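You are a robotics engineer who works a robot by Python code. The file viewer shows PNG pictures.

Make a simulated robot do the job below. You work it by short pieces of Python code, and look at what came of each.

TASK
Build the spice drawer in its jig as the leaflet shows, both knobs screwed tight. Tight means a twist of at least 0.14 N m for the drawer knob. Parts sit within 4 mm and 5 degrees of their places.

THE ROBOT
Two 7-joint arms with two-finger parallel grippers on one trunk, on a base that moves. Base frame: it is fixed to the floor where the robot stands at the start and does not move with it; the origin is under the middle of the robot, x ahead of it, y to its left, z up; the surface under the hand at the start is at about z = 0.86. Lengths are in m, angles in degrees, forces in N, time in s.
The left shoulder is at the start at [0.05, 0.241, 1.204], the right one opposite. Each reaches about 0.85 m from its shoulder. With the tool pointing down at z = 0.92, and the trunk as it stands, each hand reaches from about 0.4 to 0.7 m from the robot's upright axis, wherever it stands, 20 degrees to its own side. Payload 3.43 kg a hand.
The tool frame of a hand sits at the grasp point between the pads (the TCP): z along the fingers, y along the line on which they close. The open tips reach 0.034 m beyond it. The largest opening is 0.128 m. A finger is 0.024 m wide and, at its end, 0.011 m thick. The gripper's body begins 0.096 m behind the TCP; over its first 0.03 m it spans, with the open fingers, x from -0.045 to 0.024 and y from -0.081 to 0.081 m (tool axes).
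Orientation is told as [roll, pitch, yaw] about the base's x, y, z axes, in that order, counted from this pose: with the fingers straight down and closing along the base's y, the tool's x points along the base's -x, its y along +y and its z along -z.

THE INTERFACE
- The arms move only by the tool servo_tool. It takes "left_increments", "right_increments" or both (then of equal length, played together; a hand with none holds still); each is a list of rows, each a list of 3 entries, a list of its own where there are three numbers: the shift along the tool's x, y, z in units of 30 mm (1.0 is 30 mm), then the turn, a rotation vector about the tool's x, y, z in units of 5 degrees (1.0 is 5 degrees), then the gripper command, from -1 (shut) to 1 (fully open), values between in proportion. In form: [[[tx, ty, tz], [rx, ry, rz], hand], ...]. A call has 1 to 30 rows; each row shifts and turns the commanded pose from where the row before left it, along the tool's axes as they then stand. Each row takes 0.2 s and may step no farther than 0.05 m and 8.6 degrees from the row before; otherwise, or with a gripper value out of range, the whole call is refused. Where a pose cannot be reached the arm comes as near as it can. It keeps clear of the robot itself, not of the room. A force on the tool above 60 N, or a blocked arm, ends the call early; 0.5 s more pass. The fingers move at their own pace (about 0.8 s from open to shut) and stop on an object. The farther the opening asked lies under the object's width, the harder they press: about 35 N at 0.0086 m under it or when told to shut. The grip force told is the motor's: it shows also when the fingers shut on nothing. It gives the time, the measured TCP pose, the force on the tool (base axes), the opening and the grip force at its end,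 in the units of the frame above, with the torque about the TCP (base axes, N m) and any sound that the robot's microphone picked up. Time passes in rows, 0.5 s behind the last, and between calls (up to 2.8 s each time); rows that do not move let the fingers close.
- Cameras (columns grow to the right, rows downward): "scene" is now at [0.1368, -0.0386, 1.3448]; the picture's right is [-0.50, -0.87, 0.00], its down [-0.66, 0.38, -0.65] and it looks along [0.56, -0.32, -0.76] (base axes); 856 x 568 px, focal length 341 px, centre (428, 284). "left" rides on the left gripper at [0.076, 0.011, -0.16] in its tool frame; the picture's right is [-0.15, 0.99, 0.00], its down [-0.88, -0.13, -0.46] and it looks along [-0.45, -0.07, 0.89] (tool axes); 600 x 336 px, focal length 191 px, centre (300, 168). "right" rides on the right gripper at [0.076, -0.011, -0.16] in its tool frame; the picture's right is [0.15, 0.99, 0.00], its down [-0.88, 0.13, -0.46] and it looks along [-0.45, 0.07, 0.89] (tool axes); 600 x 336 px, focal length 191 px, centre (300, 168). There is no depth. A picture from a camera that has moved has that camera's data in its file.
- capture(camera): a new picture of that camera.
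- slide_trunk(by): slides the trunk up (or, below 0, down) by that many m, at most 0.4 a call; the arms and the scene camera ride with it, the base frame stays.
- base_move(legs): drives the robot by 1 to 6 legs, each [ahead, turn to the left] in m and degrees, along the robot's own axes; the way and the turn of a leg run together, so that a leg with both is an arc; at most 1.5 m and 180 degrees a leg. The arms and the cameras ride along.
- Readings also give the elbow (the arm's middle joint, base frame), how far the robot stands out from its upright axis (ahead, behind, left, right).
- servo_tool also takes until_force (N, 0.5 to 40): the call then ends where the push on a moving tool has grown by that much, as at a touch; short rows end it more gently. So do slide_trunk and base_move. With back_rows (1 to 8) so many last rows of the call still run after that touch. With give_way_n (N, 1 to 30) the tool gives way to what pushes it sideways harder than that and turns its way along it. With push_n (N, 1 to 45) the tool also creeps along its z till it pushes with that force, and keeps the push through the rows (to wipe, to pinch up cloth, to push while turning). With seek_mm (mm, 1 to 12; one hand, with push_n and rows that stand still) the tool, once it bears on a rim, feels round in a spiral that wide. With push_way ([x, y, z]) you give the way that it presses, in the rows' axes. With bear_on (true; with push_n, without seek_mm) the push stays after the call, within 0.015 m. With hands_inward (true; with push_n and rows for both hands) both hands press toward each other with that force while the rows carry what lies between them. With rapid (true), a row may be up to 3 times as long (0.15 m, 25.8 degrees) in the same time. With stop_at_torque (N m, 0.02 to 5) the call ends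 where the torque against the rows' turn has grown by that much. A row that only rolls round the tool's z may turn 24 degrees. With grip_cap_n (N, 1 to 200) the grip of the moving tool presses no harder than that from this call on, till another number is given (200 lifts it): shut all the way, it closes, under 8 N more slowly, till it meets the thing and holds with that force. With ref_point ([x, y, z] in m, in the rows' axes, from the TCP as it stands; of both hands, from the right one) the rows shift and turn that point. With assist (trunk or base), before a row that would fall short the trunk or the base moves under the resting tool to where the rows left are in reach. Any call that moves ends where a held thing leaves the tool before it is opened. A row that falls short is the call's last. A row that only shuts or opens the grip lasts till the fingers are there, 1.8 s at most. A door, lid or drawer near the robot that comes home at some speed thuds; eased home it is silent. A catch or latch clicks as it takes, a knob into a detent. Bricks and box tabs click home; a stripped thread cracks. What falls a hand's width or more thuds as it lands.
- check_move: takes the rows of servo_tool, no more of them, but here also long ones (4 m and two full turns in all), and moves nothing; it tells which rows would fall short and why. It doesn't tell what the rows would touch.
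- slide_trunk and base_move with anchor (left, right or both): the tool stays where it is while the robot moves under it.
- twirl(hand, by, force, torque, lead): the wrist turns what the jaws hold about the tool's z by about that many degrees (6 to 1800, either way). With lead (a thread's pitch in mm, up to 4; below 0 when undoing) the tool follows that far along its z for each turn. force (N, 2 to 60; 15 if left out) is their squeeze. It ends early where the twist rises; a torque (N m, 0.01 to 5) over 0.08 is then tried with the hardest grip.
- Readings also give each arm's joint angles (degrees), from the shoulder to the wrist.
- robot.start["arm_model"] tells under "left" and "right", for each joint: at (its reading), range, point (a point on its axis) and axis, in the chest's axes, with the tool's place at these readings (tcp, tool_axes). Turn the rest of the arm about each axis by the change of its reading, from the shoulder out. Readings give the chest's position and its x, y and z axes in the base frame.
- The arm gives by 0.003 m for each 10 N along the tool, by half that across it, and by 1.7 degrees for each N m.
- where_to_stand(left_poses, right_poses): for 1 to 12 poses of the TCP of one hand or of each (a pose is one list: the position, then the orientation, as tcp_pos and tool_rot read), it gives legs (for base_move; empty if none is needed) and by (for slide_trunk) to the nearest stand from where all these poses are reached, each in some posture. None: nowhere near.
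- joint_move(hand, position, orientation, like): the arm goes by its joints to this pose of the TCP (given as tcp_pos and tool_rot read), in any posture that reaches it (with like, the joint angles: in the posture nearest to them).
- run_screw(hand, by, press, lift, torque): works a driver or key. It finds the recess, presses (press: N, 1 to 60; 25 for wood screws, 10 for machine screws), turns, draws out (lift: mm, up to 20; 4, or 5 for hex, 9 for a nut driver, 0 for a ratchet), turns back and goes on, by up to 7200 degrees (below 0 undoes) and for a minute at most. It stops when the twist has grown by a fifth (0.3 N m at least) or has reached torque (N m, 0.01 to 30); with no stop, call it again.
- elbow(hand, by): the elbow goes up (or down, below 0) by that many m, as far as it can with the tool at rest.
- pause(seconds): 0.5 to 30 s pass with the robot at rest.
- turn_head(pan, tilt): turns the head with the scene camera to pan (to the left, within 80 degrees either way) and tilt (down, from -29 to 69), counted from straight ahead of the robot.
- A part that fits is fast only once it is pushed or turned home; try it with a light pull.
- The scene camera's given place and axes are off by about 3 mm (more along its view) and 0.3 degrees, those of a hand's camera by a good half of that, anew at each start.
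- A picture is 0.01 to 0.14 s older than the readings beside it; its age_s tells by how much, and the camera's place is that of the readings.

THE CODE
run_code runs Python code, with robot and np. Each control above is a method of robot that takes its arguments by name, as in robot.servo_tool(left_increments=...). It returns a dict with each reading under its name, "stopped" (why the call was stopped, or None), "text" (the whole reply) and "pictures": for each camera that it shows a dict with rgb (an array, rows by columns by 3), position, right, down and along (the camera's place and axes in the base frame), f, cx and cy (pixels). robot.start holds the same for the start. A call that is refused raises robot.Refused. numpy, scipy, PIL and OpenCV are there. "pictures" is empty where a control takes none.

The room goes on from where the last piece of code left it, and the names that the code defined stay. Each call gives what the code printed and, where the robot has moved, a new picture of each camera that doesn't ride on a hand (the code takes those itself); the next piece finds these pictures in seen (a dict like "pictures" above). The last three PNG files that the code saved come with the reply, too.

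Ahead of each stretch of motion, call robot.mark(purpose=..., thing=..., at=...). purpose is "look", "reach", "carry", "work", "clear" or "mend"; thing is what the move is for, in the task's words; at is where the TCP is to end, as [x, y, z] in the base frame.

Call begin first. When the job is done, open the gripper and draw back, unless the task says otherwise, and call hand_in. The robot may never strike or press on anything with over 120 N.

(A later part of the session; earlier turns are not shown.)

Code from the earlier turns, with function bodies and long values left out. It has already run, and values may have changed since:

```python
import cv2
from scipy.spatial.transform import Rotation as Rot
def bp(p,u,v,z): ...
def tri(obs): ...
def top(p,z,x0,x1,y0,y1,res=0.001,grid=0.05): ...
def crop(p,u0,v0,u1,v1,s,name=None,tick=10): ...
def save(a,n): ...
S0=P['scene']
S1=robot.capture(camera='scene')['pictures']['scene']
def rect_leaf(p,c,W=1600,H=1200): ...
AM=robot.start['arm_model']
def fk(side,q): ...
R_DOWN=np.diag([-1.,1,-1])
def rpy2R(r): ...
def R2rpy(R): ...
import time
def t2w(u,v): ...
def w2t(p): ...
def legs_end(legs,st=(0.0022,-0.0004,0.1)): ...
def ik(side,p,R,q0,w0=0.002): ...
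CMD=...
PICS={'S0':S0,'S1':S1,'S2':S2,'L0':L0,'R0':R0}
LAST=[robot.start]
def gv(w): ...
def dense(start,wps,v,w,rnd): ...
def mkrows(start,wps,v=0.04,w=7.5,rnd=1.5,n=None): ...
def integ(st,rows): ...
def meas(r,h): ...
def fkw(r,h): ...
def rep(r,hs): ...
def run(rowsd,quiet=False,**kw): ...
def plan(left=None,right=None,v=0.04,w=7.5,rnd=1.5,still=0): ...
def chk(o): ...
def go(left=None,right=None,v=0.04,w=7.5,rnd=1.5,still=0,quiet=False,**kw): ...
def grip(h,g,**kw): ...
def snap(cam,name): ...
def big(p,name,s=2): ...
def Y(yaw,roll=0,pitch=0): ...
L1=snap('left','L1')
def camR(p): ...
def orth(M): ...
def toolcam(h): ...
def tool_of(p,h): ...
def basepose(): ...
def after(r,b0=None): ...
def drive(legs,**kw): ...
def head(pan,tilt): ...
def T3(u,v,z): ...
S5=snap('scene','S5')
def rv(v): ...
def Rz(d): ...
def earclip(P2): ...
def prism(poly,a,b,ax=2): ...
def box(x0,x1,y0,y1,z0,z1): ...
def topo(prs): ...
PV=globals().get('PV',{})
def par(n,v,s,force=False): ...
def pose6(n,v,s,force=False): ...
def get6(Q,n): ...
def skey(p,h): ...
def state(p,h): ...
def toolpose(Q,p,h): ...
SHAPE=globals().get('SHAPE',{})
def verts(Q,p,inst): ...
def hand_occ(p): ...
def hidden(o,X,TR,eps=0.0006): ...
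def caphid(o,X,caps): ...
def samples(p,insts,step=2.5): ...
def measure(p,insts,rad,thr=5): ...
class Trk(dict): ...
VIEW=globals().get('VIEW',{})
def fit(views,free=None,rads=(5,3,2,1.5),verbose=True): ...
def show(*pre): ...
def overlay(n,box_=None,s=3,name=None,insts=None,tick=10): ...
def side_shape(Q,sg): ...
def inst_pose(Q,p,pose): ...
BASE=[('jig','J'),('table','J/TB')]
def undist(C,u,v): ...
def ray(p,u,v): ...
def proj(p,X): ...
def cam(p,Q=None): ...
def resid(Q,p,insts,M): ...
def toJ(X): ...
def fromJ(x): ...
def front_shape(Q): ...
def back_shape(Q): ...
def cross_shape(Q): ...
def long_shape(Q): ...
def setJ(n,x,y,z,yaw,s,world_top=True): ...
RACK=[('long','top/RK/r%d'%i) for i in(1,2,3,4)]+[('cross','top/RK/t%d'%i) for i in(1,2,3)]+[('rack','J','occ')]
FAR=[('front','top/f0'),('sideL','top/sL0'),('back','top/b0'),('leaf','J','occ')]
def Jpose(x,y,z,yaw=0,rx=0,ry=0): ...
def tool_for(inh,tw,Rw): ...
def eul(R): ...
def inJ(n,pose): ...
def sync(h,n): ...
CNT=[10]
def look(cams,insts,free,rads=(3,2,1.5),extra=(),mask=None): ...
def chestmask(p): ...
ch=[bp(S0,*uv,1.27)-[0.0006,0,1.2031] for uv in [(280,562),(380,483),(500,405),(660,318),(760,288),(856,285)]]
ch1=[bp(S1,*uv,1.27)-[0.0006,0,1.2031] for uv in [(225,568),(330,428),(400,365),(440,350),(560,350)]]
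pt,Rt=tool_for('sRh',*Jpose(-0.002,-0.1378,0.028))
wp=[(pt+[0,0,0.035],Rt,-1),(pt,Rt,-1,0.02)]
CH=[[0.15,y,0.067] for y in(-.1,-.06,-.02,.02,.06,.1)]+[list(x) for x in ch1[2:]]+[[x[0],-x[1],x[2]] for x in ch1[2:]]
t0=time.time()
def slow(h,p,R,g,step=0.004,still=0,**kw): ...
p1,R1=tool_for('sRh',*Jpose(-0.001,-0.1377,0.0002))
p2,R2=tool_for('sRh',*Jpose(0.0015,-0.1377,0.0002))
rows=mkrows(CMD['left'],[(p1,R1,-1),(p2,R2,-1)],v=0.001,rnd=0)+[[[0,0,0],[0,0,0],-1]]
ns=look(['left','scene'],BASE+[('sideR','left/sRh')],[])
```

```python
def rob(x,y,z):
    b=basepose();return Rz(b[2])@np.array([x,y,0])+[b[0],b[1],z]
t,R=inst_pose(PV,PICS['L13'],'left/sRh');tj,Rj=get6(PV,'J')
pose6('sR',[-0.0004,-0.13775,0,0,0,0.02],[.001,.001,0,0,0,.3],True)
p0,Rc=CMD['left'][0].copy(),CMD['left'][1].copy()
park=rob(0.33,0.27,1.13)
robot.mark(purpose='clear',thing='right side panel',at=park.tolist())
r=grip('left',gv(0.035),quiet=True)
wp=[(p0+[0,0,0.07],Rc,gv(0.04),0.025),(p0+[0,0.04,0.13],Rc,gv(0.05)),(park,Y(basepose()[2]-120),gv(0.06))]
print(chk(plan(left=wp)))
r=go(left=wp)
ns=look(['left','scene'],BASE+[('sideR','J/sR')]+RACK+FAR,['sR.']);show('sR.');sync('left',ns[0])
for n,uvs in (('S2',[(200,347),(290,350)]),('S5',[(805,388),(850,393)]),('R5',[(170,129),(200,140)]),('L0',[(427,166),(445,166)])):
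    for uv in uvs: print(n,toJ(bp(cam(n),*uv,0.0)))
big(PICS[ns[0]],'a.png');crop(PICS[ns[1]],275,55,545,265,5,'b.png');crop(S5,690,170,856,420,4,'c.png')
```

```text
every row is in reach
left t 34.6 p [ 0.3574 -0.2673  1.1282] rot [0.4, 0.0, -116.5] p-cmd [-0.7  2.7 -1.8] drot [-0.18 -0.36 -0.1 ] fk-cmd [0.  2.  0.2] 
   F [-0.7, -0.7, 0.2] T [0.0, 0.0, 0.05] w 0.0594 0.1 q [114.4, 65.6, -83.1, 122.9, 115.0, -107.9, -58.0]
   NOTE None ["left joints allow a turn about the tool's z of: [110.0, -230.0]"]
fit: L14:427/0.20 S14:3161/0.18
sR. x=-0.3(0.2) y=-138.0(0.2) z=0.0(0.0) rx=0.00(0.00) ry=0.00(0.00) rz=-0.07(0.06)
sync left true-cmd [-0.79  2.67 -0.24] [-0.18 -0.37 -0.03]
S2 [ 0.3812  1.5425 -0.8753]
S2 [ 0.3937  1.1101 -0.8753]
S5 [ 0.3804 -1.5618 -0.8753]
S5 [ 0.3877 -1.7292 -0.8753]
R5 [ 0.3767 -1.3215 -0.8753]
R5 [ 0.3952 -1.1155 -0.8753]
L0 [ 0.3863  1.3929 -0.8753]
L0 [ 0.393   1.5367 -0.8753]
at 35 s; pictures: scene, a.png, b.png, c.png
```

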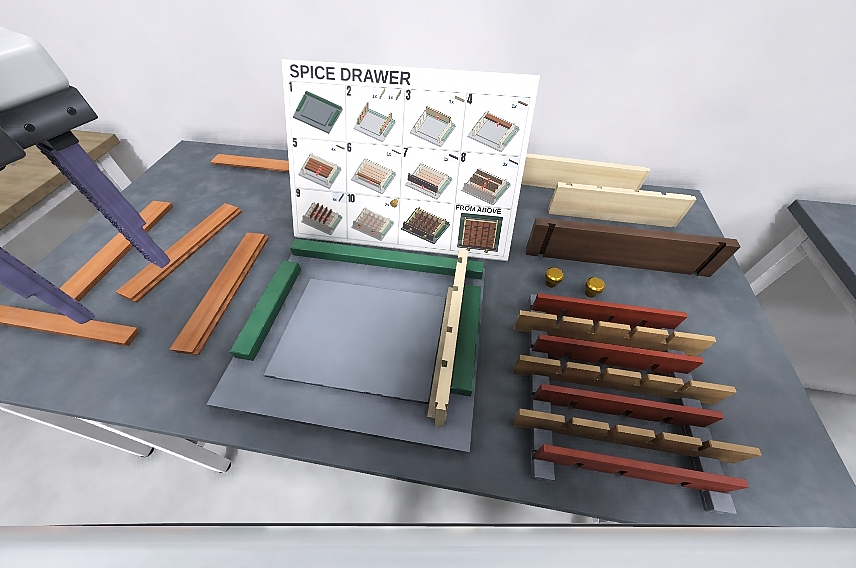

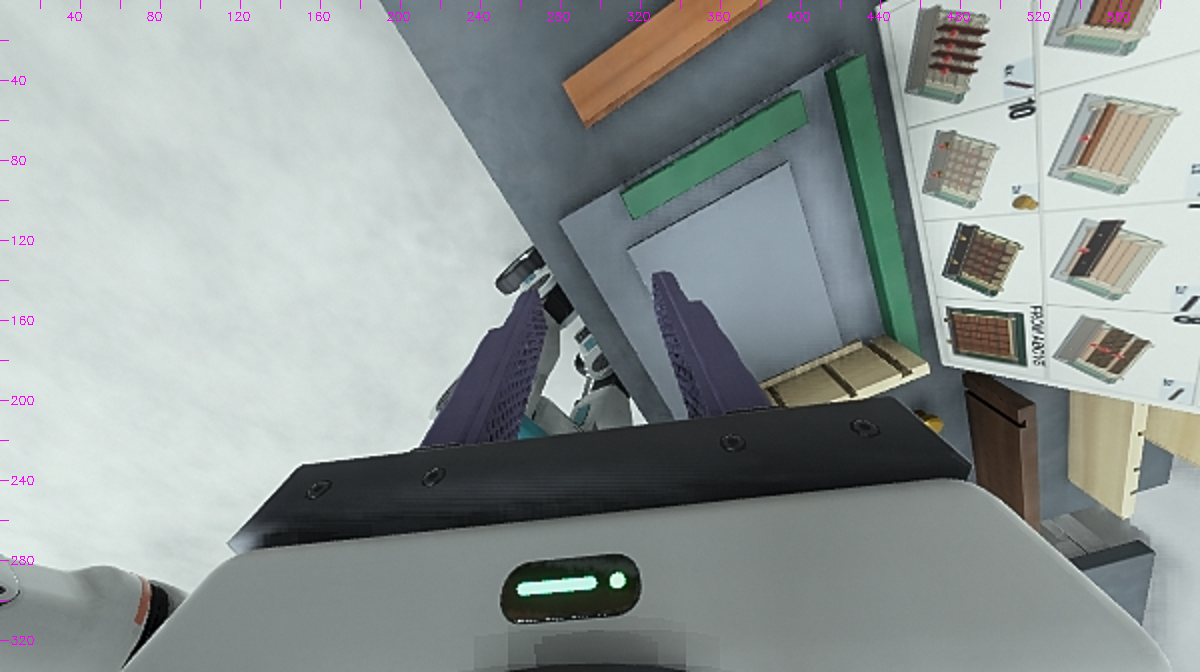

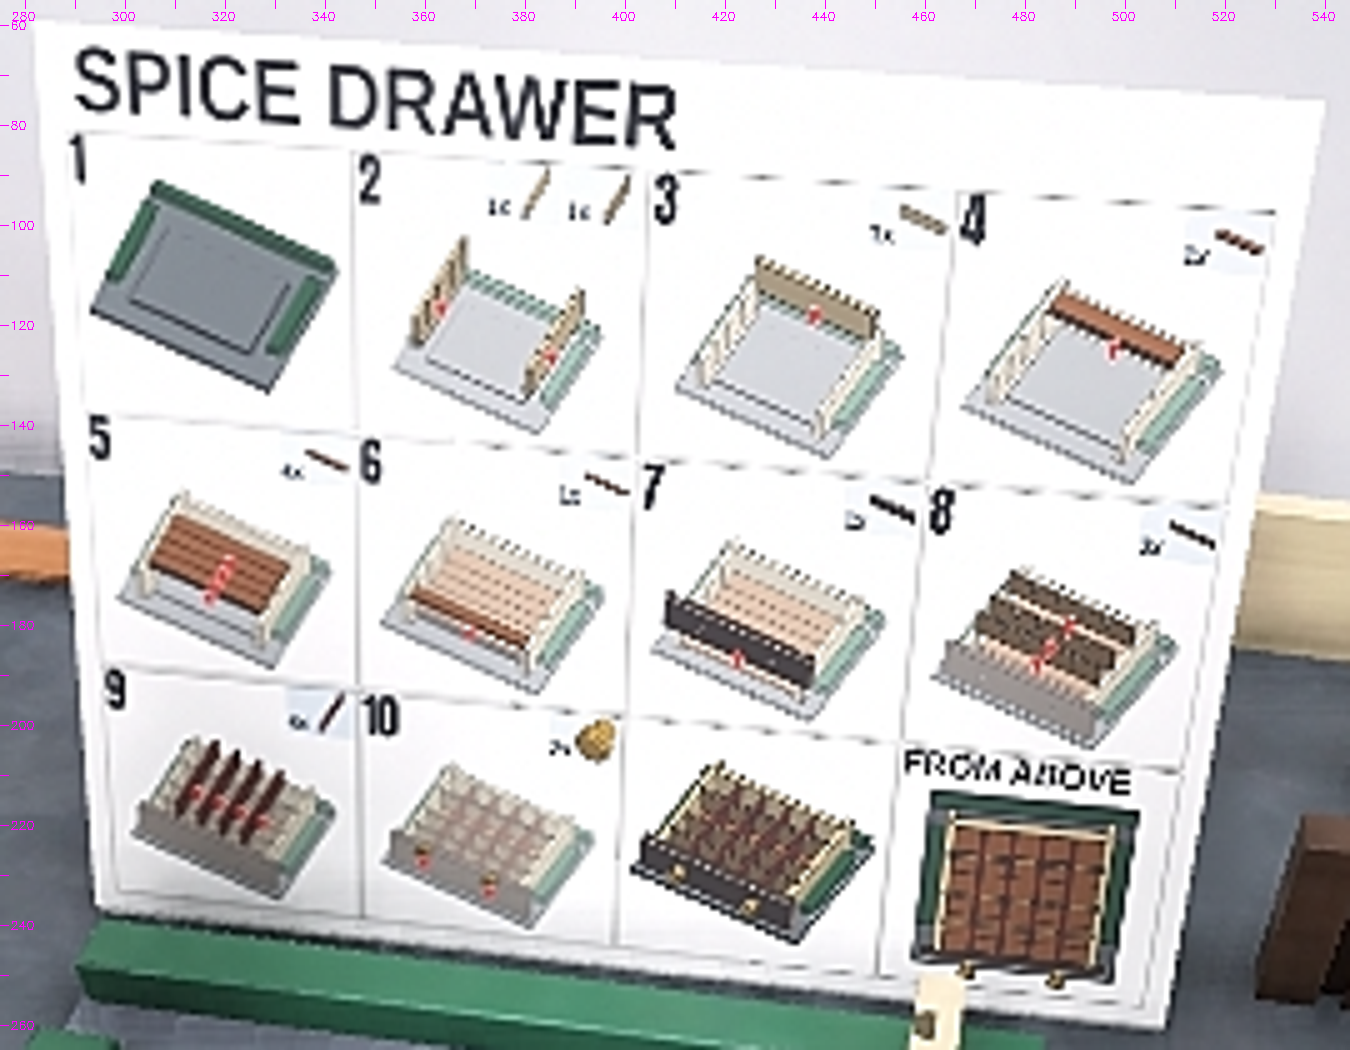

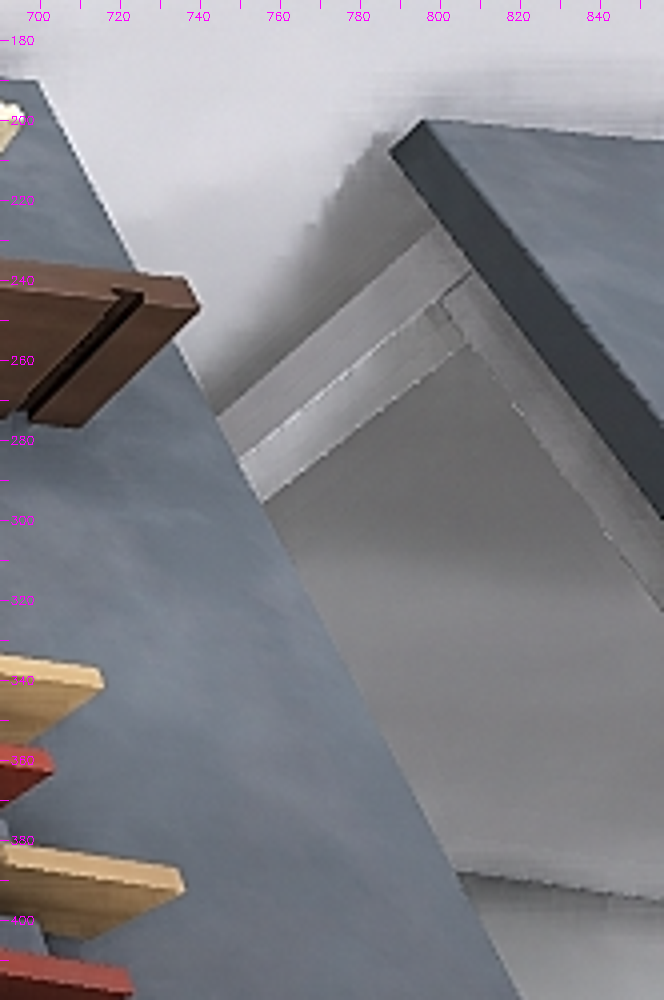

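```python
print('vent',tri([(cam('L1'),159,124),(cam('R0'),490,34)]))
print('bolt',tri([(cam('L1'),118,231),(cam('R0'),545,30)]),tri([(cam('L1'),118,231),(cam('R0'),565,54)]))
crop(L1,0,0,240,300,4,'a.png')
def armchk(h,b,p,R,q0=None,zc=1.205,show_=True):
    Rb=Rz(b[2]);q,e=ik(h,Rb.T@(p-[b[0],b[1],zc]),Rb.T@R,np.array(q0 if q0 is not None else LAST[0][h+'_joint angles'],float))
    pts=fk(h,q)[3]@Rb.T+[b[0],b[1],zc]
    if show_:print(np.round(q),'err %.4f'%e,'elbowJ',np.round(toJ(pts[3]),3),'wristJ',np.round(toJ(pts[5]),3))
    return q,e
t,R=get6(PV,'sL0');gL=t+R@[-0.130,0,0];gL[2]=0.931
for hd in(26,32,38):
    b=[0.0457,-0.5602,hd]
    q,e=armchk('right',b,gL,Y(84.1));q,e=armchk('right',b,gL+[0,0,0.1],Y(84.1),q)
    q,e=armchk('right',b,fromJ([-0.13,0.1377,0.068]),Y(-5.8),q)
```

```text
vent (array([0.0634, 0.0024, 0.7614]), [[2.4, 0.2], [2.2, -1.5]])
bolt (array([ 0.1034, -0.0937,  0.9792]), [[5.1, -1.0], [5.2, -2.6]]) (array([ 0.1357, -0.0766,  1.0053]), [[0.9, -0.2], [0.8, -0.3]])
[ 67.  56. -43.  39.  61. -96. -81.] err 0.0002 elbowJ [-0.077 -0.461  0.269] wristJ [ 0.222 -0.434  0.292]
[  81.   55.  -45.   38.   56. -107.  -83.] err 0.0000 elbowJ [-0.067 -0.453  0.313] wristJ [ 0.222 -0.434  0.392]
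[  60.  -11.  -46.   66.   37. -115.   84.] err 0.0001 elbowJ [-0.169 -0.138  0.192] wristJ [-0.13   0.138  0.304]
[ 54.  67. -35.  48.  65. -97. -79.] err 0.0002 elbowJ [-0.075 -0.473  0.265] wristJ [ 0.222 -0.434  0.292]
[  71.   66.  -36.   47.   58. -110.  -81.] err 0.0000 elbowJ [-0.063 -0.462  0.301] wristJ [ 0.222 -0.434  0.392]
[  61.   -1.  -50.   75.   47. -115.   92.] err 0.0001 elbowJ [-0.132 -0.14   0.19 ] wristJ [-0.13   0.138  0.304]
[ 35.  78. -23.  54.  75. -93. -77.] err 0.0001 elbowJ [-0.074 -0.482  0.279] wristJ [ 0.222 -0.434  0.292]
[  55.   77.  -24.   52.   63. -110.  -79.] err 0.0000 elbowJ [-0.062 -0.468  0.3  ] wristJ [ 0.222 -0.434  0.392]
[  60.    9.  -51.   83.   53. -115.   99.] err 0.0001 elbowJ [-0.103 -0.138  0.188] wristJ [-0.13   0.138  0.304]
at 35 s; pictures: a.png
```

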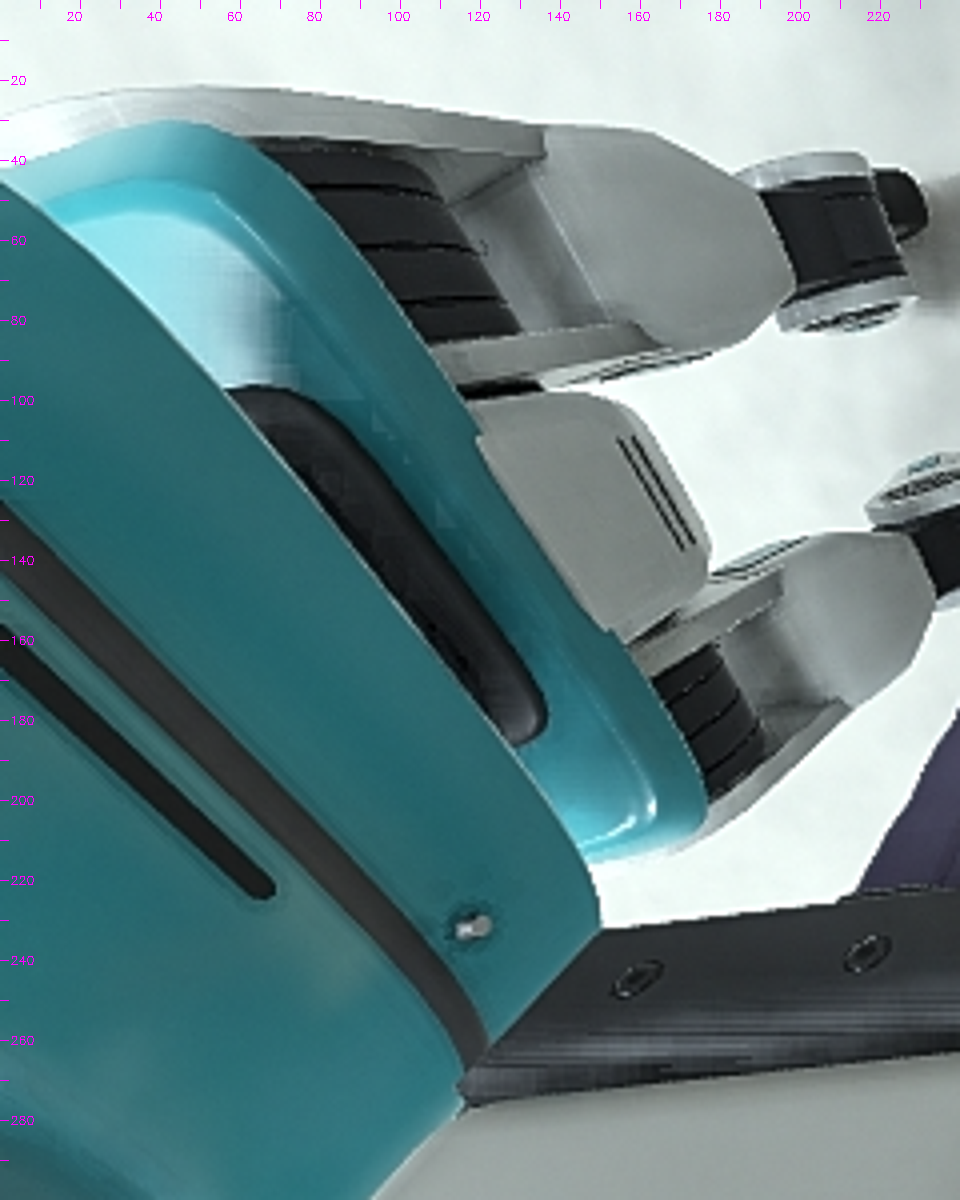

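```python
robot.mark(purpose='reach',thing='left side panel',at=gL.tolist())
r=drive([[0,30]])
wp=[(gL+[-0.02,0.01,0.13],Y(80),gv(0.05)),(gL+[0,0,0.065],Y(84.1),gv(0.045),0.025)]
print(chk(plan(right=wp)))
r=go(right=wp)
ns=look(['right','scene'],BASE+[('sideR','J/sR')]+RACK+FAR,['sL0','f0','b0','b.','m_right'],extra=['S5','R0','R5','S14','L14']);show('sL0','f0','b0','b.','m_right');sync('right',ns[0])
overlay(ns[0],None,2,'a.png',tick=20);big(PICS[ns[0]],'b.png')
```

```text
base [ 0.0409 -0.5587 33.2   ] T [-0.2071 -0.8048] 39.2 stands [0.402, 0.28, 0.578, 0.612]
left t 36.6 p [ 0.1719 -0.1523  1.1291] rot [0.2, 0.2, -86.9] p-cmd [ 4.7 -2.2 -0.7] drot [ 0.19  0.22 -0.07] fk-cmd [ 5.2 -2.   0. ] 
   F [-0.4, 0.8, 0.0] T [-0.01, -0.01, -0.02] w 0.0594 0.0 q [114.3, 65.4, -83.1, 122.9, 115.0, -107.9, -58.0]
right t 36.6 p [ 0.5222 -0.7691  1.1512] rot [-0.1, -0.1, 33.1] p-cmd [ 4.4 -3.1  1.6] drot [ 0.04 -0.16 -0.05] fk-cmd [ 3.8 -2.1  1.5] 
   F [-0.4, -0.6, 0.2] T [-0.01, 0.04, 0.02] w 0.1278 0.0 q [30.5, 98.4, 2.1, 116.0, 112.8, -115.4, 29.1]
every row is in reach
right t 39.4 p [ 0.7685 -0.906   0.9974] rot [-0.2, -0.3, 84.0] p-cmd [ 4.5 -2.2  1.4] drot [ 0.28 -0.23 -0.1 ] fk-cmd [ 5.3 -2.4  1.8] 
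   F [-0.1, 0.2, -0.5] T [-0.03, 0.0, 0.01] w 0.045 0.2 q [-51.1, 115.2, 23.7, 46.2, 122.5, -80.3, -81.4]
   NOTE None ["right joints allow a turn about the tool's z of: [260.0, -90.0]"]
fit: R15:829/0.46 S15:2267/0.20 S5:3350/0.19 R0:448/0.32 R5:576/0.35 S14:3162/0.18 L14:426/0.20
sL0 .x=777.5(0.2) .y=-774.4(0.1) .z=0.0(0.0) .rx=0.00(0.00) .ry=0.00(0.00) .rz=84.02(0.06)
f0 .x=629.5(0.1) .y=-876.7(0.1) .z=0.0(0.0) .rx=0.00(0.00) .ry=0.00(0.00) .rz=174.18(0.03)
b0 .x=862.1(0.5) .y=-839.0(2.8) .z=0.0(0.0) .rx=0.00(0.00) .ry=0.00(0.00) .rz=-8.72(0.11)
b. t=15.6(0.3) H=69.0(0.2) w=129.2(2.8) tl=7.4(0.3) tn=7.9(0.5) tt=12.0(0.5)
m_right .x=-1.9(0.3) .y=2.9(0.4) .z=-5.9(0.2) .rx=0.08(0.06) .ry=0.26(0.03) .rz=0.13(0.01) .f=1000.0(1.6) .k=0.0(0.8)
sync right true-cmd [ 5.76 -1.38  1.05] [ 0.23 -0.14 -0.19]
at 39 s; pictures: scene, a.png, b.png
```

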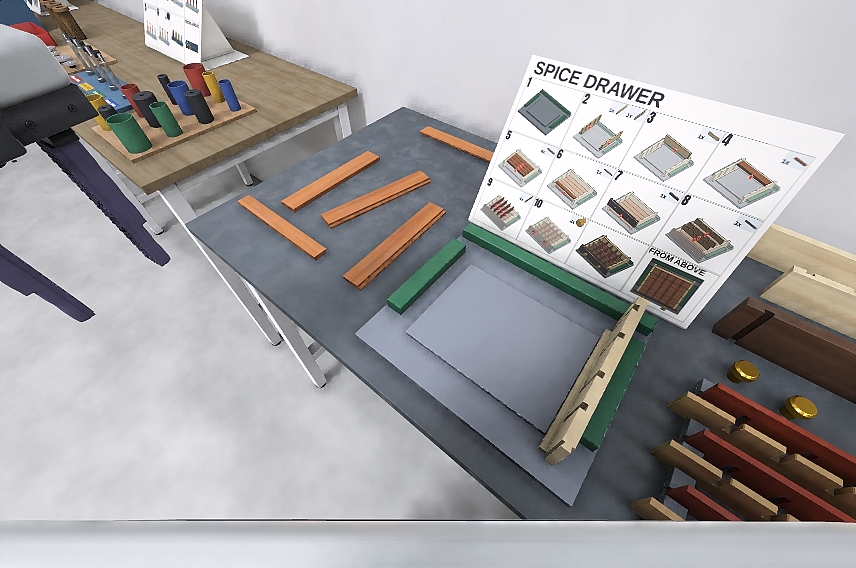

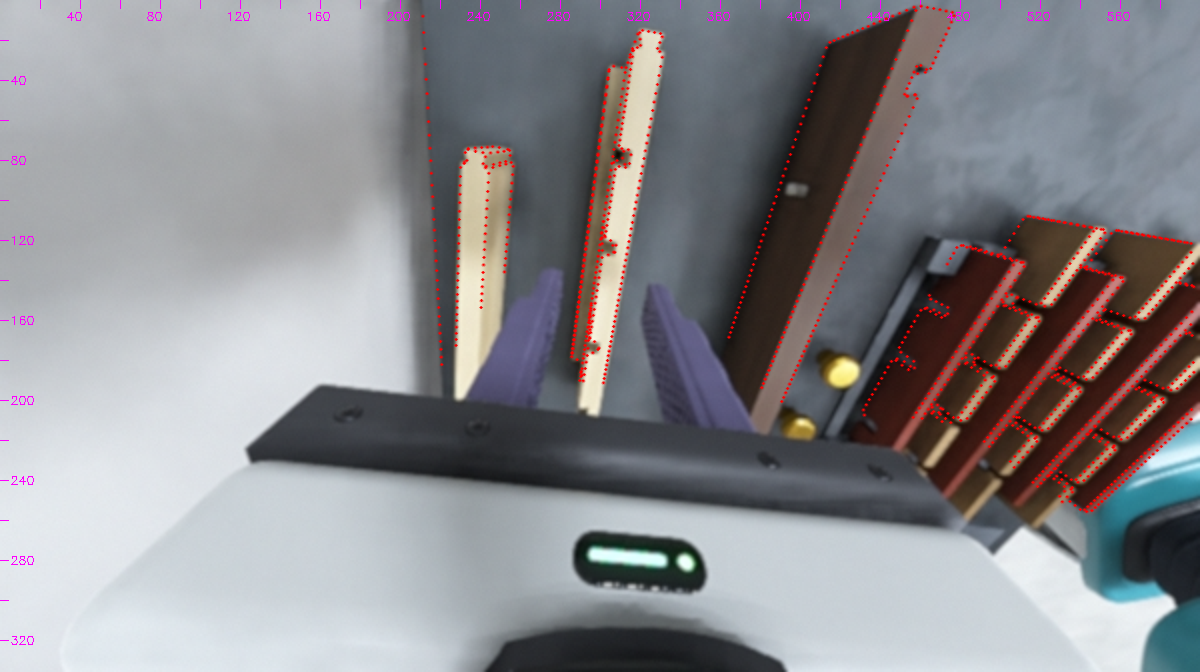

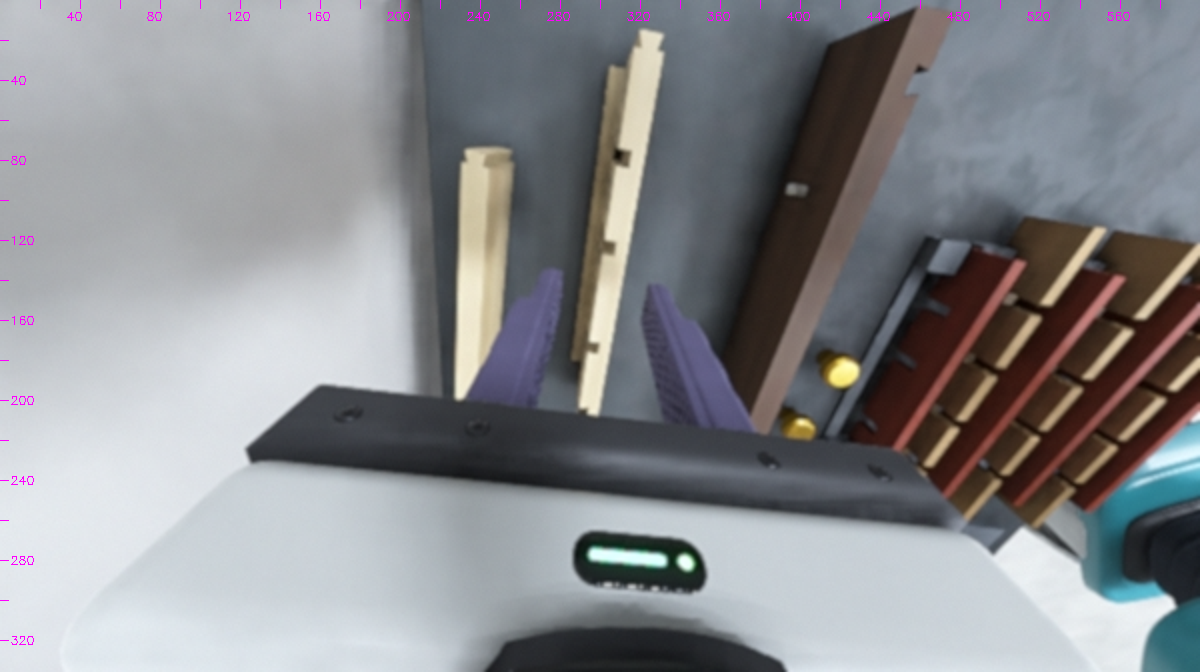

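```python
def resync():
    for h in CMD:
        p,R=meas(LAST[0],h);pf,Rf=fkw(LAST[0],h);CMD[h][0]=(p+pf)/2;CMD[h][1]=R
def drive(legs,**kw):
    r=robot.base_move(legs=legs,**kw);LAST[0]=r;resync()
    b=basepose();print('base',b,'T',w2t(b),b[2]+6,'stands',r['stands out'],'chest',r['chest position']);rep(r,['left','right']);return r
sync('left',ns[0])
t,R=get6(PV,'sL0');gL=t+R@[-0.128,0,0];gL[2]=0.931
r=go(right=[(gL+[0,0,0.04],Y(84.05),gv(0.04)),(gL,Y(84.05),gv(0.036))],v=0.02)
SC=BASE+[('sideR','J/sR')]+RACK
ns=look(['right'],SC+FAR,[]);sync('right',ns[0])
tt,Rt=CMD['right'][:2];print('side in tool',Rt.T@(gL-tt)*1e3)
overlay(ns[0],(200,0,480,220),4,'a.png')
```

```text
sync left true-cmd [ 4.32 -1.75 -0.76] [ 0.19  0.22 -0.07]
right t 41.4 p [ 0.7621 -0.9036  0.9319] rot [0.4, 0.2, 84.4] p-cmd [-2.1 -1.9  0.9] drot [-0.16  0.42  0.35] fk-cmd [-2.4 -2.2  0.9] 
   F [0.0, 0.1, 0.0] T [-0.05, -0.02, 0.01] w 0.0365 0.1 q [-59.5, 113.6, 24.9, 49.3, 124.2, -72.3, -80.8]
   NOTE None ["right joints allow a turn about the tool's z of: [260.0, -90.0]"]
fit: R16:712/0.41
sync right true-cmd [-1.07 -0.95  0.22] [-0.11  0.44  0.28]
side in tool [-1.0563 -0.9701  0.2145]
at 41 s; pictures: scene, a.png
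```

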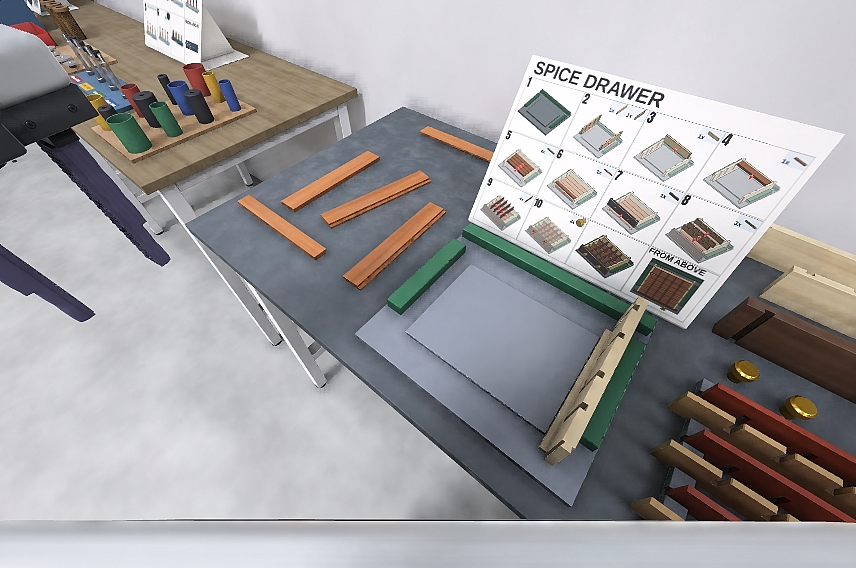

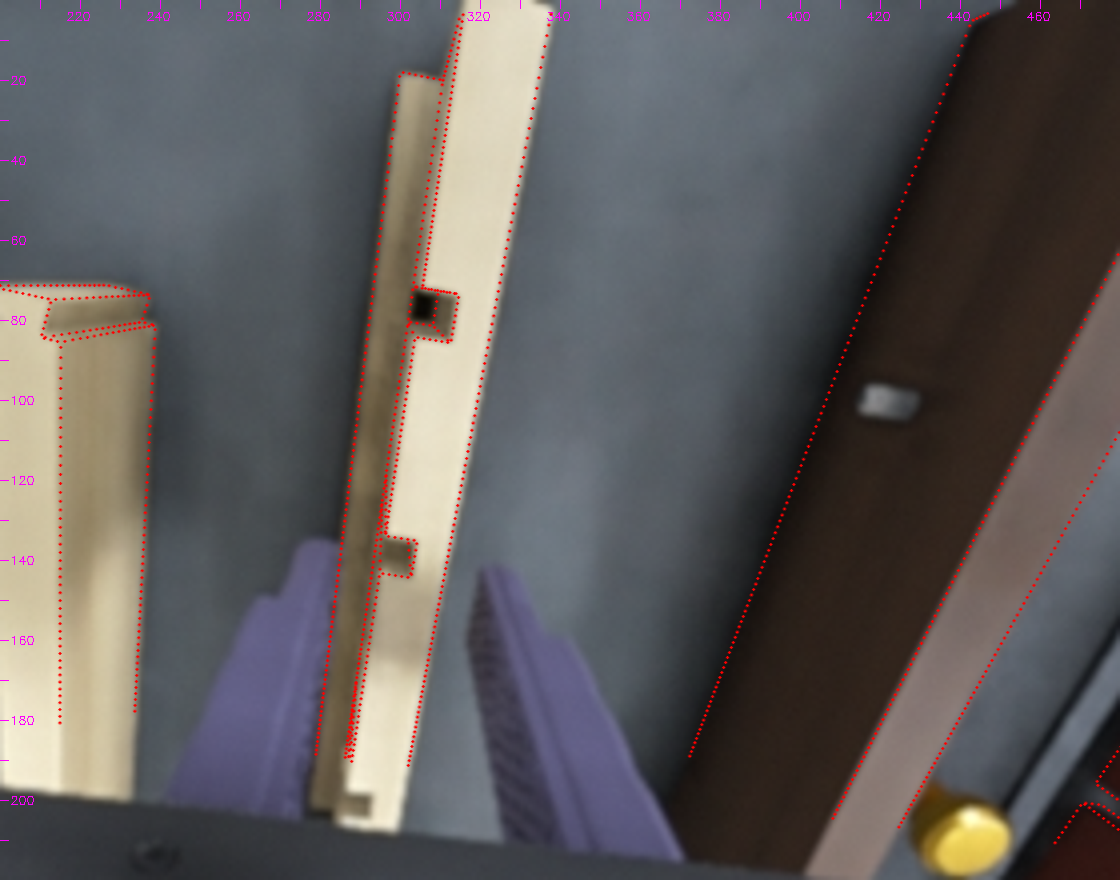

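```python
def surf_pts(prs,step=0.01):
    out=[]
    for pr in prs:
        E,T=topo([pr]);V=pr[0]
        for a,b in E:
            n=int(np.linalg.norm(V[a]-V[b])/step)+2;out.append(V[a]+np.linspace(0,1,n)[:,None]*(V[b]-V[a]))
    return np.concatenate(out)
def hand_pts(h,w):
    prs=[]
    for s in(1,-1): prs+=[box(-.012,.012,s*w/2,s*(w/2+.011),0,.034),box(-.015,.013,s*w/2,s*(w/2+.02),-.096,0)]
    e=max(.073,w/2+.018);sy=0.011 if h=='left' else -0.011
    prs+=[box(-.045,.024,-e,e,-.14,-.096),box(-.068,-.04,-.02,.02,-.17,-.11),box(.06,.105,sy-.022,sy+.022,-.195,-.15),box(-.04,.04,-.04,.04,-.19,-.14),box(-.045,.045,-.045,.045,-.28,-.19)]
    return surf_pts(prs)
def obst(insts):
    O={};p=PICS['S5']
    for inst in insts:
        if inst[0] in('leaf',): continue
        t,R=inst_pose(PV,p,inst[1])
        for i,(V,_) in enumerate(SHAPE[inst[0]](PV)):
            lo,hi=V.min(0),V.max(0);O[inst[0]+':'+inst[1].split('/')[-1]+str(i)]=(t+R@((lo+hi)/2),R,(hi-lo)/2)
    t,R=get6(PV,'J');O['wall']=(t+R@[0.487,0,0],R,np.array([.1,3,2]))
    a=np.array([PV['lf.x0'],0,-.012]);b=np.array([PV['lf.x1'],0,PV['lf.z1']]);d=b-a;L=np.linalg.norm(d);ym=(PV['lf.yl']+PV['lf.yr'])/2
    O['leaflet']=(t+R@((a+b)/2+[0,ym,0]),R@rv([0,np.degrees(np.arctan2(d[0],d[2])),0]),np.array([.003,(PV['lf.yl']-PV['lf.yr'])/2,L/2]))
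    return O
def sdf(X,o):
    d=np.abs((X-o[0])@o[1])-o[2];return np.linalg.norm(np.maximum(d,0),axis=1)+np.minimum(d.max(1),0)
def clear(h,wp,insts,held=None,v=0.04,w=7.5,rnd=1.5,top=4,skip=0.0,start=None,wmin=0.0):
    A,_=dense(start or CMD[h],wp,v,w,rnd);O=obst(insts);res={}
    if held:
        t,R=get6(PV,held[1]);HP=(surf_pts(SHAPE[held[0]](PV))@R.T+t)@R_DOWN
    A=A[int(skip*len(A))::4]
    for i,a in enumerate(A):
        R=Rot.from_quat(a[3:7]).as_matrix();sets={'hand':hand_pts(h,max(wmin,(a[7]+1)*0.064))}
        if held: sets['part']=HP
        for sn,X in sets.items():
            X=X@R.T+a[:3]
            for k,o in O.items():
                d=sdf(X,o).min()
                if d<res.get((sn,k),(9,))[0]: res[(sn,k)]=(d,i/len(A))
    for sn in('hand','part'):
        l=sorted([(round(d*1e3),k[1],round(s,2)) for k,(d,s) in res.items() if k[0]==sn])[:top]
        if l: print('clear',sn,l)
r=grip('right',-1)
tt,Rt=CMD['right'][:2];U=Rt@R_DOWN;t,R=inst_pose(PV,PICS['S5'],'top/sL0');d=U.T@(t-tt);e=eul(U.T@R);print(d,e)
pose6('sLh',[d[0],0,d[2],0,e[1],0],[.002,.0003,.002,.15,.4,.15],True)
SC=BASE+[('sideR','J/sR')]+RACK+[('front','top/f0'),('back','top/b0'),('leaf','J','occ')]
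pt,Rt=tool_for('sLh',*Jpose(-0.002,0.1378,0.028))
def JP(x,y,z): return np.r_[fromJ([x,y,0])[:2],z]
wp=[(tt+[0,0,0.1],Y(84),-1,0.025),(JP(0.12,-0.43,1.045),Y(84),-1),(JP(-0.02,-0.33,1.045),Y(75),-1),(JP(-0.10,-0.08,1.04),Y(25),-1),(pt+[0,0,0.04],Rt,-1),(pt,Rt,-1,0.02)]
clear('right',wp,SC,('sideL','sLh'),skip=0.1,wmin=0.015);o=plan(right=wp);print(len(o['right']));print(chk({'right':o['right'][:30]}))
```

```text
right t 42.1 p [ 0.7618 -0.9051  0.9324] rot [0.3, 0.2, 84.4] p-cmd [-1.3 -2.4  1.2] drot [-0.06 -0.12  0.06] fk-cmd [-0.6 -1.7  1. ] 
   F [0.1, 0.3, 1.3] T [0.03, 0.02, -0.05] w 0.0147 35.2 q [-59.7, 113.7, 25.0, 49.0, 124.3, -72.3, -81.0]
   NOTE None ["right joints allow a turn about the tool's z of: [260.0, -90.0]"]
[ 0.1292 -0.0022 -0.068 ] [-0.4223 -0.1577 -0.3099]
clear hand [(42, 'jig:J3', 0.99), (56, 'jig:J1', 0.99), (62, 'jig:J0', 0.99), (62, 'sideR:sR0', 0.62)]
clear part [(8, 'jig:J2', 0.99), (8, 'jig:J3', 0.99), (22, 'jig:J1', 0.99), (24, 'sideR:sR0', 0.68)]
27
right hand would fall short: row 21, 22, 23, 24, 25, 27 (row 21: joint 1, 2 at its end (1 is at the shoulder); short by 0.01 m and 1.0 degrees; another posture of the arm reaches the last pose; with assist the robot looks for a place from which the rows are in reach)
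at 42 s; pictures: scene
```

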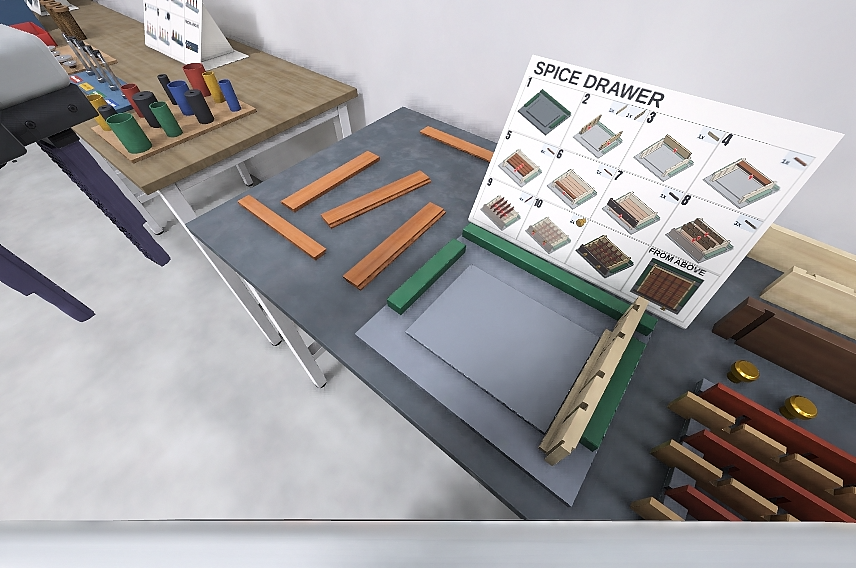

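```python
def swivel_sols(h,p,R,n=60,seed=0):
    b=basepose();c=np.array(LAST[0]['chest position']);Rb=Rz(b[2]);rng=np.random.default_rng(seed);rg=np.array(AM[h]['range']);out=[]
    for i in range(n):
        q,e=ik(h,Rb.T@(p-c),Rb.T@R,rng.uniform(rg[:,0],rg[:,1]),w0=1e-4)
        if e<5e-4: out.append(q)
    return sorted(out,key=lambda q:q[0])
def jpath(h,q0,q1,n=25):
    b=basepose();c=np.array(LAST[0]['chest position']);Rb=Rz(b[2]);o=[]
    for s in np.linspace(0,1,n):
        t,R,_,pts=fk(h,q0+s*(q1-q0));o.append((Rb@t+c,Rb@R,pts@Rb.T+c))
    return o
qn=np.array(LAST[0]['right_joint angles'])
for nm,p,R in(('A',JP(0.10,-0.43,1.045),Y(84)),('A2',JP(0.0,-0.40,1.045),Y(70)),('B',JP(-0.10,-0.15,1.06),Y(25)),('C',pt+[0,0,0.08],Rt)):
    print(nm);
    q,e=armchk('right',basepose(),p,R,qn)
    last=None
    for q in swivel_sols('right',p,R,50):
        if last is None or np.abs(q-last).max()>15: print('   ',np.round(q));last=q
```

```text
A
[ -1. 129. -32.  90. 135. -65. -73.] err 0.0001 elbowJ [-0.17  -0.498  0.518] wristJ [ 0.1   -0.43   0.406]
    [ -51.   84.   70.   91.   86. -109.  -57.]
    [-34.  83.  56.  90. -96. 111. 123.]
    [ -17.   80.   42.   91.   80. -115.  -57.]
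    [-17. 147. -42.  91. -13.  55.  86.]
    [ -16.   80.   41.   90. -100.  115.  123.]
    [-13. 143. -39.  91. -22.  57.  93.]
    [  4. 126. -30.  91. -52.  70. 112.]
    [ 23. 110. -28.  91. 108. -86. -59.]
    [ 26. 108. -28.  91. -74.  88. 121.]
    [  61.   98.  -51.   91.   94. -101.  -57.]
    [ 80.  13.  67.  91. 100. 115.  30.]
    [  80.   13.   67.   91.  -80. -115. -150.]
    [ 81.  13.  67.  91. 100. 115.  30.]
    [  96.   96.  -80.   91.   90. -105.  -56.]
    [105.  96. -89.  90. -91. 106. 124.]
    [109.   7.  92.  91.  71.  86.  32.]
    [109.  96. -92.  90. -92. 107. 124.]
    [111.   7.  94.  91.  69.  84.  33.]
    [ 114.    8.   97.   90. -114.  -80. -145.]
    [ 122.   96. -104.   90.  -93.  108.  124.]
    [126.  10. 107.  91.  52.  70.  41.]
    [ 136.   97. -116.   91.   85. -110.  -57.]
    [ 146.   20.  125.   90. -159.  -56. -119.]
    [150.  22. 127.  91.  15.  55.  66.]
    [170.  40. 143.  90. 152. -58. -84.]
A2
[  5. 147. -42. 116. 143. -51. -57.] err 0.0001 elbowJ [-0.234 -0.465  0.582] wristJ [ 0.    -0.4    0.406]
    [-63.  73.  85. 116. -87. 112. 154.]
    [ -55.   73.   79.  116.   91. -115.  -26.]
    [-55.  73.  79. 116. -89. 115. 154.]
    [  7. 147. -42. 116. -38.  52. 124.]
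    [ 25. 131. -40. 116. -59.  69. 141.]
    [ 28. 129. -40. 116. 119. -71. -38.]
    [ 35. 124. -42. 116. -66.  77. 145.]
    [ 43. 119. -45. 116. 110. -83. -32.]
    [ 58. 113. -52. 116. 104. -92. -30.]
    [ 80.  -0.  67. 116.  89. 115.  29.]
    [  80.   -0.   67.  116.  -91. -115. -151.]
    [ 80.  -0.  67. 116.  89. 115.  29.]
    [ 94. 107. -77. 116. -83. 105. 153.]
    [ 102.  107.  -83.  116.   95. -108.  -27.]
    [107. 107. -87. 116. -86. 110. 153.]
    [111.  -7.  90. 116.  70.  83.  35.]
    [ 120.   -6.   97.  116. -116.  -74. -141.]
    [ 125.  107. -101.  116.   91. -115.  -26.]
    [ 129.   -5.  104.  116. -124.  -66. -136.]
    [154.   6. 122. 116.  26.  48.  69.]
    [ 155.    6.  122.  116. -155.  -47. -111.]
    [170.  18. 131. 116.  -6.  44.  96.]
B
[-14. 147.  15. 127. 136. -55.  46.] err 0.0001 elbowJ [-0.173 -0.395  0.58 ] wristJ [-0.1   -0.15   0.421]
    [-66. 116.  83. 127. 107. -96.  71.]
    [ -44.  119.   59.  127.  -68.   86. -113.]
    [ -17.  140.   22.  127.  -50.   62. -127.]
    [-16. 141.  21. 127. 131. -61.  51.]
    [ -14.  147.   16.  127.  -44.   56. -133.]
    [-14. 147.  17. 127. 136. -56.  47.]
    [  75.   59.  -52.  127.   99. -115.   76.]
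    [  75.   59.  -52.  127.  -81.  115. -104.]
    [  86.   62.  -64.  127.  102. -109.   74.]
    [ 130.   62. -115.  127.  -69.   89. -112.]
    [ 156.   49. -147.  127.  122.  -71.   60.]
C
[-66. 147.  75. 102. 109. -73. 104.] err 0.0999 elbowJ [-0.052 -0.281  0.435] wristJ [-0.107  0.013  0.413]
    [  82.    5.  -60.   73. -107.  115.  -78.]
    [  82.    5.  -60.   73.   73. -115.  102.]
    [ 92.   9. -76.  73. -92. 104. -76.]
    [ 98.  10. -85.  73.  96. -98. 104.]
    [103.  10. -92.  73. -78.  93. -77.]
    [105.   9. -96.  73. 105. -91. 102.]
    [107.   9. -99.  73. -72.  89. -78.]
    [ 109.    9. -102.   73.  111.  -87.  101.]
    [ 122.    3. -123.   73.  131.  -74.   93.]
    [ 130.   -4. -138.   73.  149.  -67.   85.]
at 42 s; pictures: none, as the robot has not moved
```

```python
for via in ([(0.10,-0.46),(-0.03,-0.46),(-0.06,-0.30),(-0.10,-0.08)],[(0.10,-0.48),(-0.06,-0.50),(-0.06,-0.30),(-0.10,-0.08)],[(0.10,-0.44),(-0.06,-0.42),(-0.09,-0.28),(-0.11,-0.08)],[(0.10,-0.52),(-0.10,-0.55),(-0.08,-0.30),(-0.10,-0.08)]):
    wp=[(tt+[0,0,0.1],Y(84),-1,0.03)]+[(JP(*v,1.04),Y(a),-1) for v,a in zip(via,(84,75,55,25))]+[(pt+[0,0,0.04],Rt,-1)]
    o=plan(right=wp,v=0.045);print(len(o['right']),chk({'right':o['right'][:30]}))
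qa,_=armchk('right',basepose(),JP(0.12,-0.43,1.045),Y(84),qn)
for q1 in ([100,10,-88,73,99,-96,104],):
    q1,_=armchk('right',basepose(),pt+[0,0,0.08],Rt,q1)
    for t,R,pts_ in jpath('right',qa,q1,11): print(np.round(toJ(t),3),np.round(R2rpy(R)),np.round(toJ(pts_[3]),2))
```

```text
25 right hand would fall short: row 22, 23, 24, 25 (row 22: joint 1, 2 at its end (1 is at the shoulder); short by 0.04 m and 5.0 degrees; another posture of the arm reaches the last pose; with assist the robot looks for a place from which the rows are in reach)
26 right hand would fall short: row 23, 24, 25, 26 (row 23: joint 1, 2 at its end (1 is at the shoulder); short by 0.038 m and 5.0 degrees; another posture of the arm reaches the last pose; with assist the robot looks for a place from which the rows are in reach)
24 right hand would fall short: row 21, 22, 23, 24 (row 21: joint 1, 2 at its end (1 is at the shoulder); short by 0.037 m and 5.0 degrees; another posture of the arm reaches the last pose; with assist the robot looks for a place from which the rows are in reach)
29 every row is in reach
[ -4. 125. -26.  84. 131. -69. -72.] err 0.0001 elbowJ [-0.156 -0.502  0.5  ] wristJ [ 0.12  -0.43   0.406]
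[ 99.  11. -89.  74.  98. -95. 103.] err 0.0000 elbowJ [-0.081 -0.157  0.381] wristJ [-0.13   0.138  0.412]
[ 0.124 -0.434  0.164] [ 0.  0. 84.] [-0.15 -0.51  0.49]
[ 0.105 -0.436  0.115] [ 7. -6. 64.] [-0.15 -0.54  0.44]
[ 0.087 -0.405  0.064] [17. -7. 47.] [-0.15 -0.56  0.38]
[ 0.07  -0.344  0.024] [27. -3. 35.] [-0.13 -0.55  0.32]
[ 0.052 -0.264  0.002] [33.  5. 27.] [-0.11 -0.52  0.27]
[ 0.031 -0.176  0.001] [36. 13. 24.] [-0.08 -0.48  0.24]
[ 0.005 -0.089  0.018] [33. 20. 21.] [-0.05 -0.41  0.23]
[-0.027 -0.013  0.049] [25. 23. 17.] [-0.04 -0.35  0.25]
[-0.061  0.05   0.088] [15. 22. 10.] [-0.03 -0.28  0.28]
[-0.096  0.098  0.129] [ 5. 14.  2.] [-0.05 -0.21  0.32]
[-0.127  0.134  0.171] [-0.  0. -6.] [-0.08 -0.16  0.38]
at 42 s; pictures: scene
```

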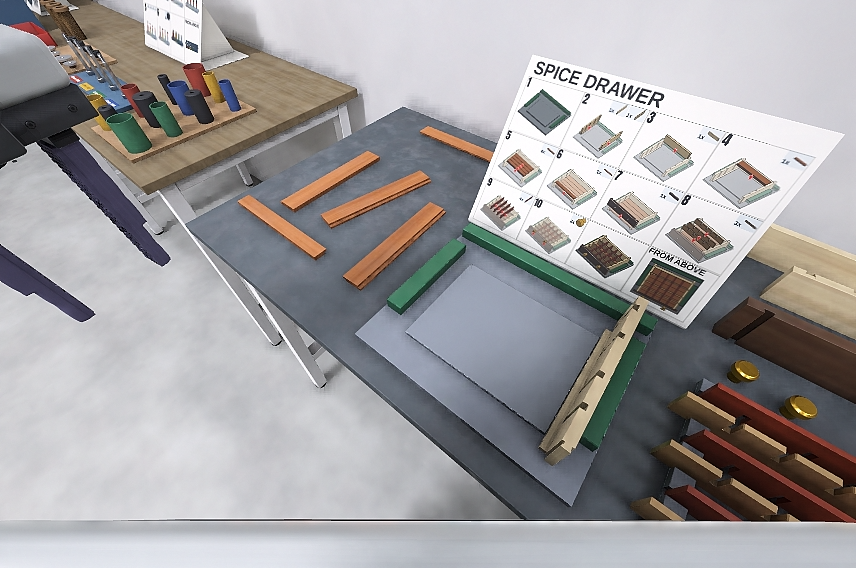

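```python
robot.mark(purpose='carry',thing='left side panel',at=(pt-[0,0,0.028]).tolist())
wp=[(tt+[0,0,0.1],Y(84),-1,0.025),(JP(0.08,-0.43,1.04),Y(80),-1)]
r=go(right=wp)
def elbow(h,by):
    r=robot.elbow(hand=h,by=by);LAST[0]=r;rep(r,[h]);print(r[h+'_elbow']);return r
print(r['right_elbow'])
r=elbow('right',1.235-r['right_elbow'][2])
wp=[(JP(-0.02,-0.32,1.04),Y(65),-1),(JP(-0.10,-0.08,1.04),Y(25),-1),(pt+[0,0,0.04],Rt,-1),(pt,Rt,-1,0.02)]
clear('right',wp,SC,('sideL','sLh'),wmin=0.015);print(chk(plan(right=wp)))
```

```text
right t 44.8 p [ 0.6223 -0.886   1.0382] rot [-0.5, 0.1, 79.8] p-cmd [-0.5 -0.4 -1.8] drot [-0.19 -0.47 -0.2 ] fk-cmd [-0.7  0.5 -2.1] 
   F [0.0, 0.4, -2.2] T [-0.01, -0.02, 0.01] w 0.0147 34.7 q [-26.2, 76.6, 51.8, 96.9, 79.6, -115.5, -50.9]
   NOTE None ["right joints allow a turn about the tool's z of: [220.0, -120.0]"]
[0.3748, -0.9982, 1.1462]
right t 46.1 p [ 0.6223 -0.8861  1.0377] rot [-0.5, 0.1, 79.8] p-cmd [-0.5 -0.5 -2.3] drot [-0.19 -0.47 -0.2 ] fk-cmd [-0.9 -0.1 -3.5] 
   F [0.5, -0.7, -1.4] T [0.04, 0.02, 0.01] w 0.0147 34.7 q [-65.1, 80.3, 82.8, 96.7, 87.5, -107.5, -49.8]
   NOTE None ['right hand out of reach, approached as far as the arm can: row 1']
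[0.3658, -1.0107, 1.1835]
clear hand [(42, 'jig:J3', 0.99), (56, 'jig:J1', 0.99), (61, 'sideR:sR0', 0.45), (62, 'jig:J0', 0.99)]
clear part [(8, 'jig:J2', 0.99), (8, 'jig:J3', 0.99), (22, 'jig:J1', 0.99), (24, 'sideR:sR0', 0.59)]
right hand would fall short: row 14, 15, 16, 17, 18 (row 14: joint 1, 2 at its end (1 is at the shoulder); short by 0.017 m and 2.0 degrees; another posture of the arm reaches the last pose; with assist the robot looks for a place from which the rows are in reach)
at 46 s; pictures: scene
```

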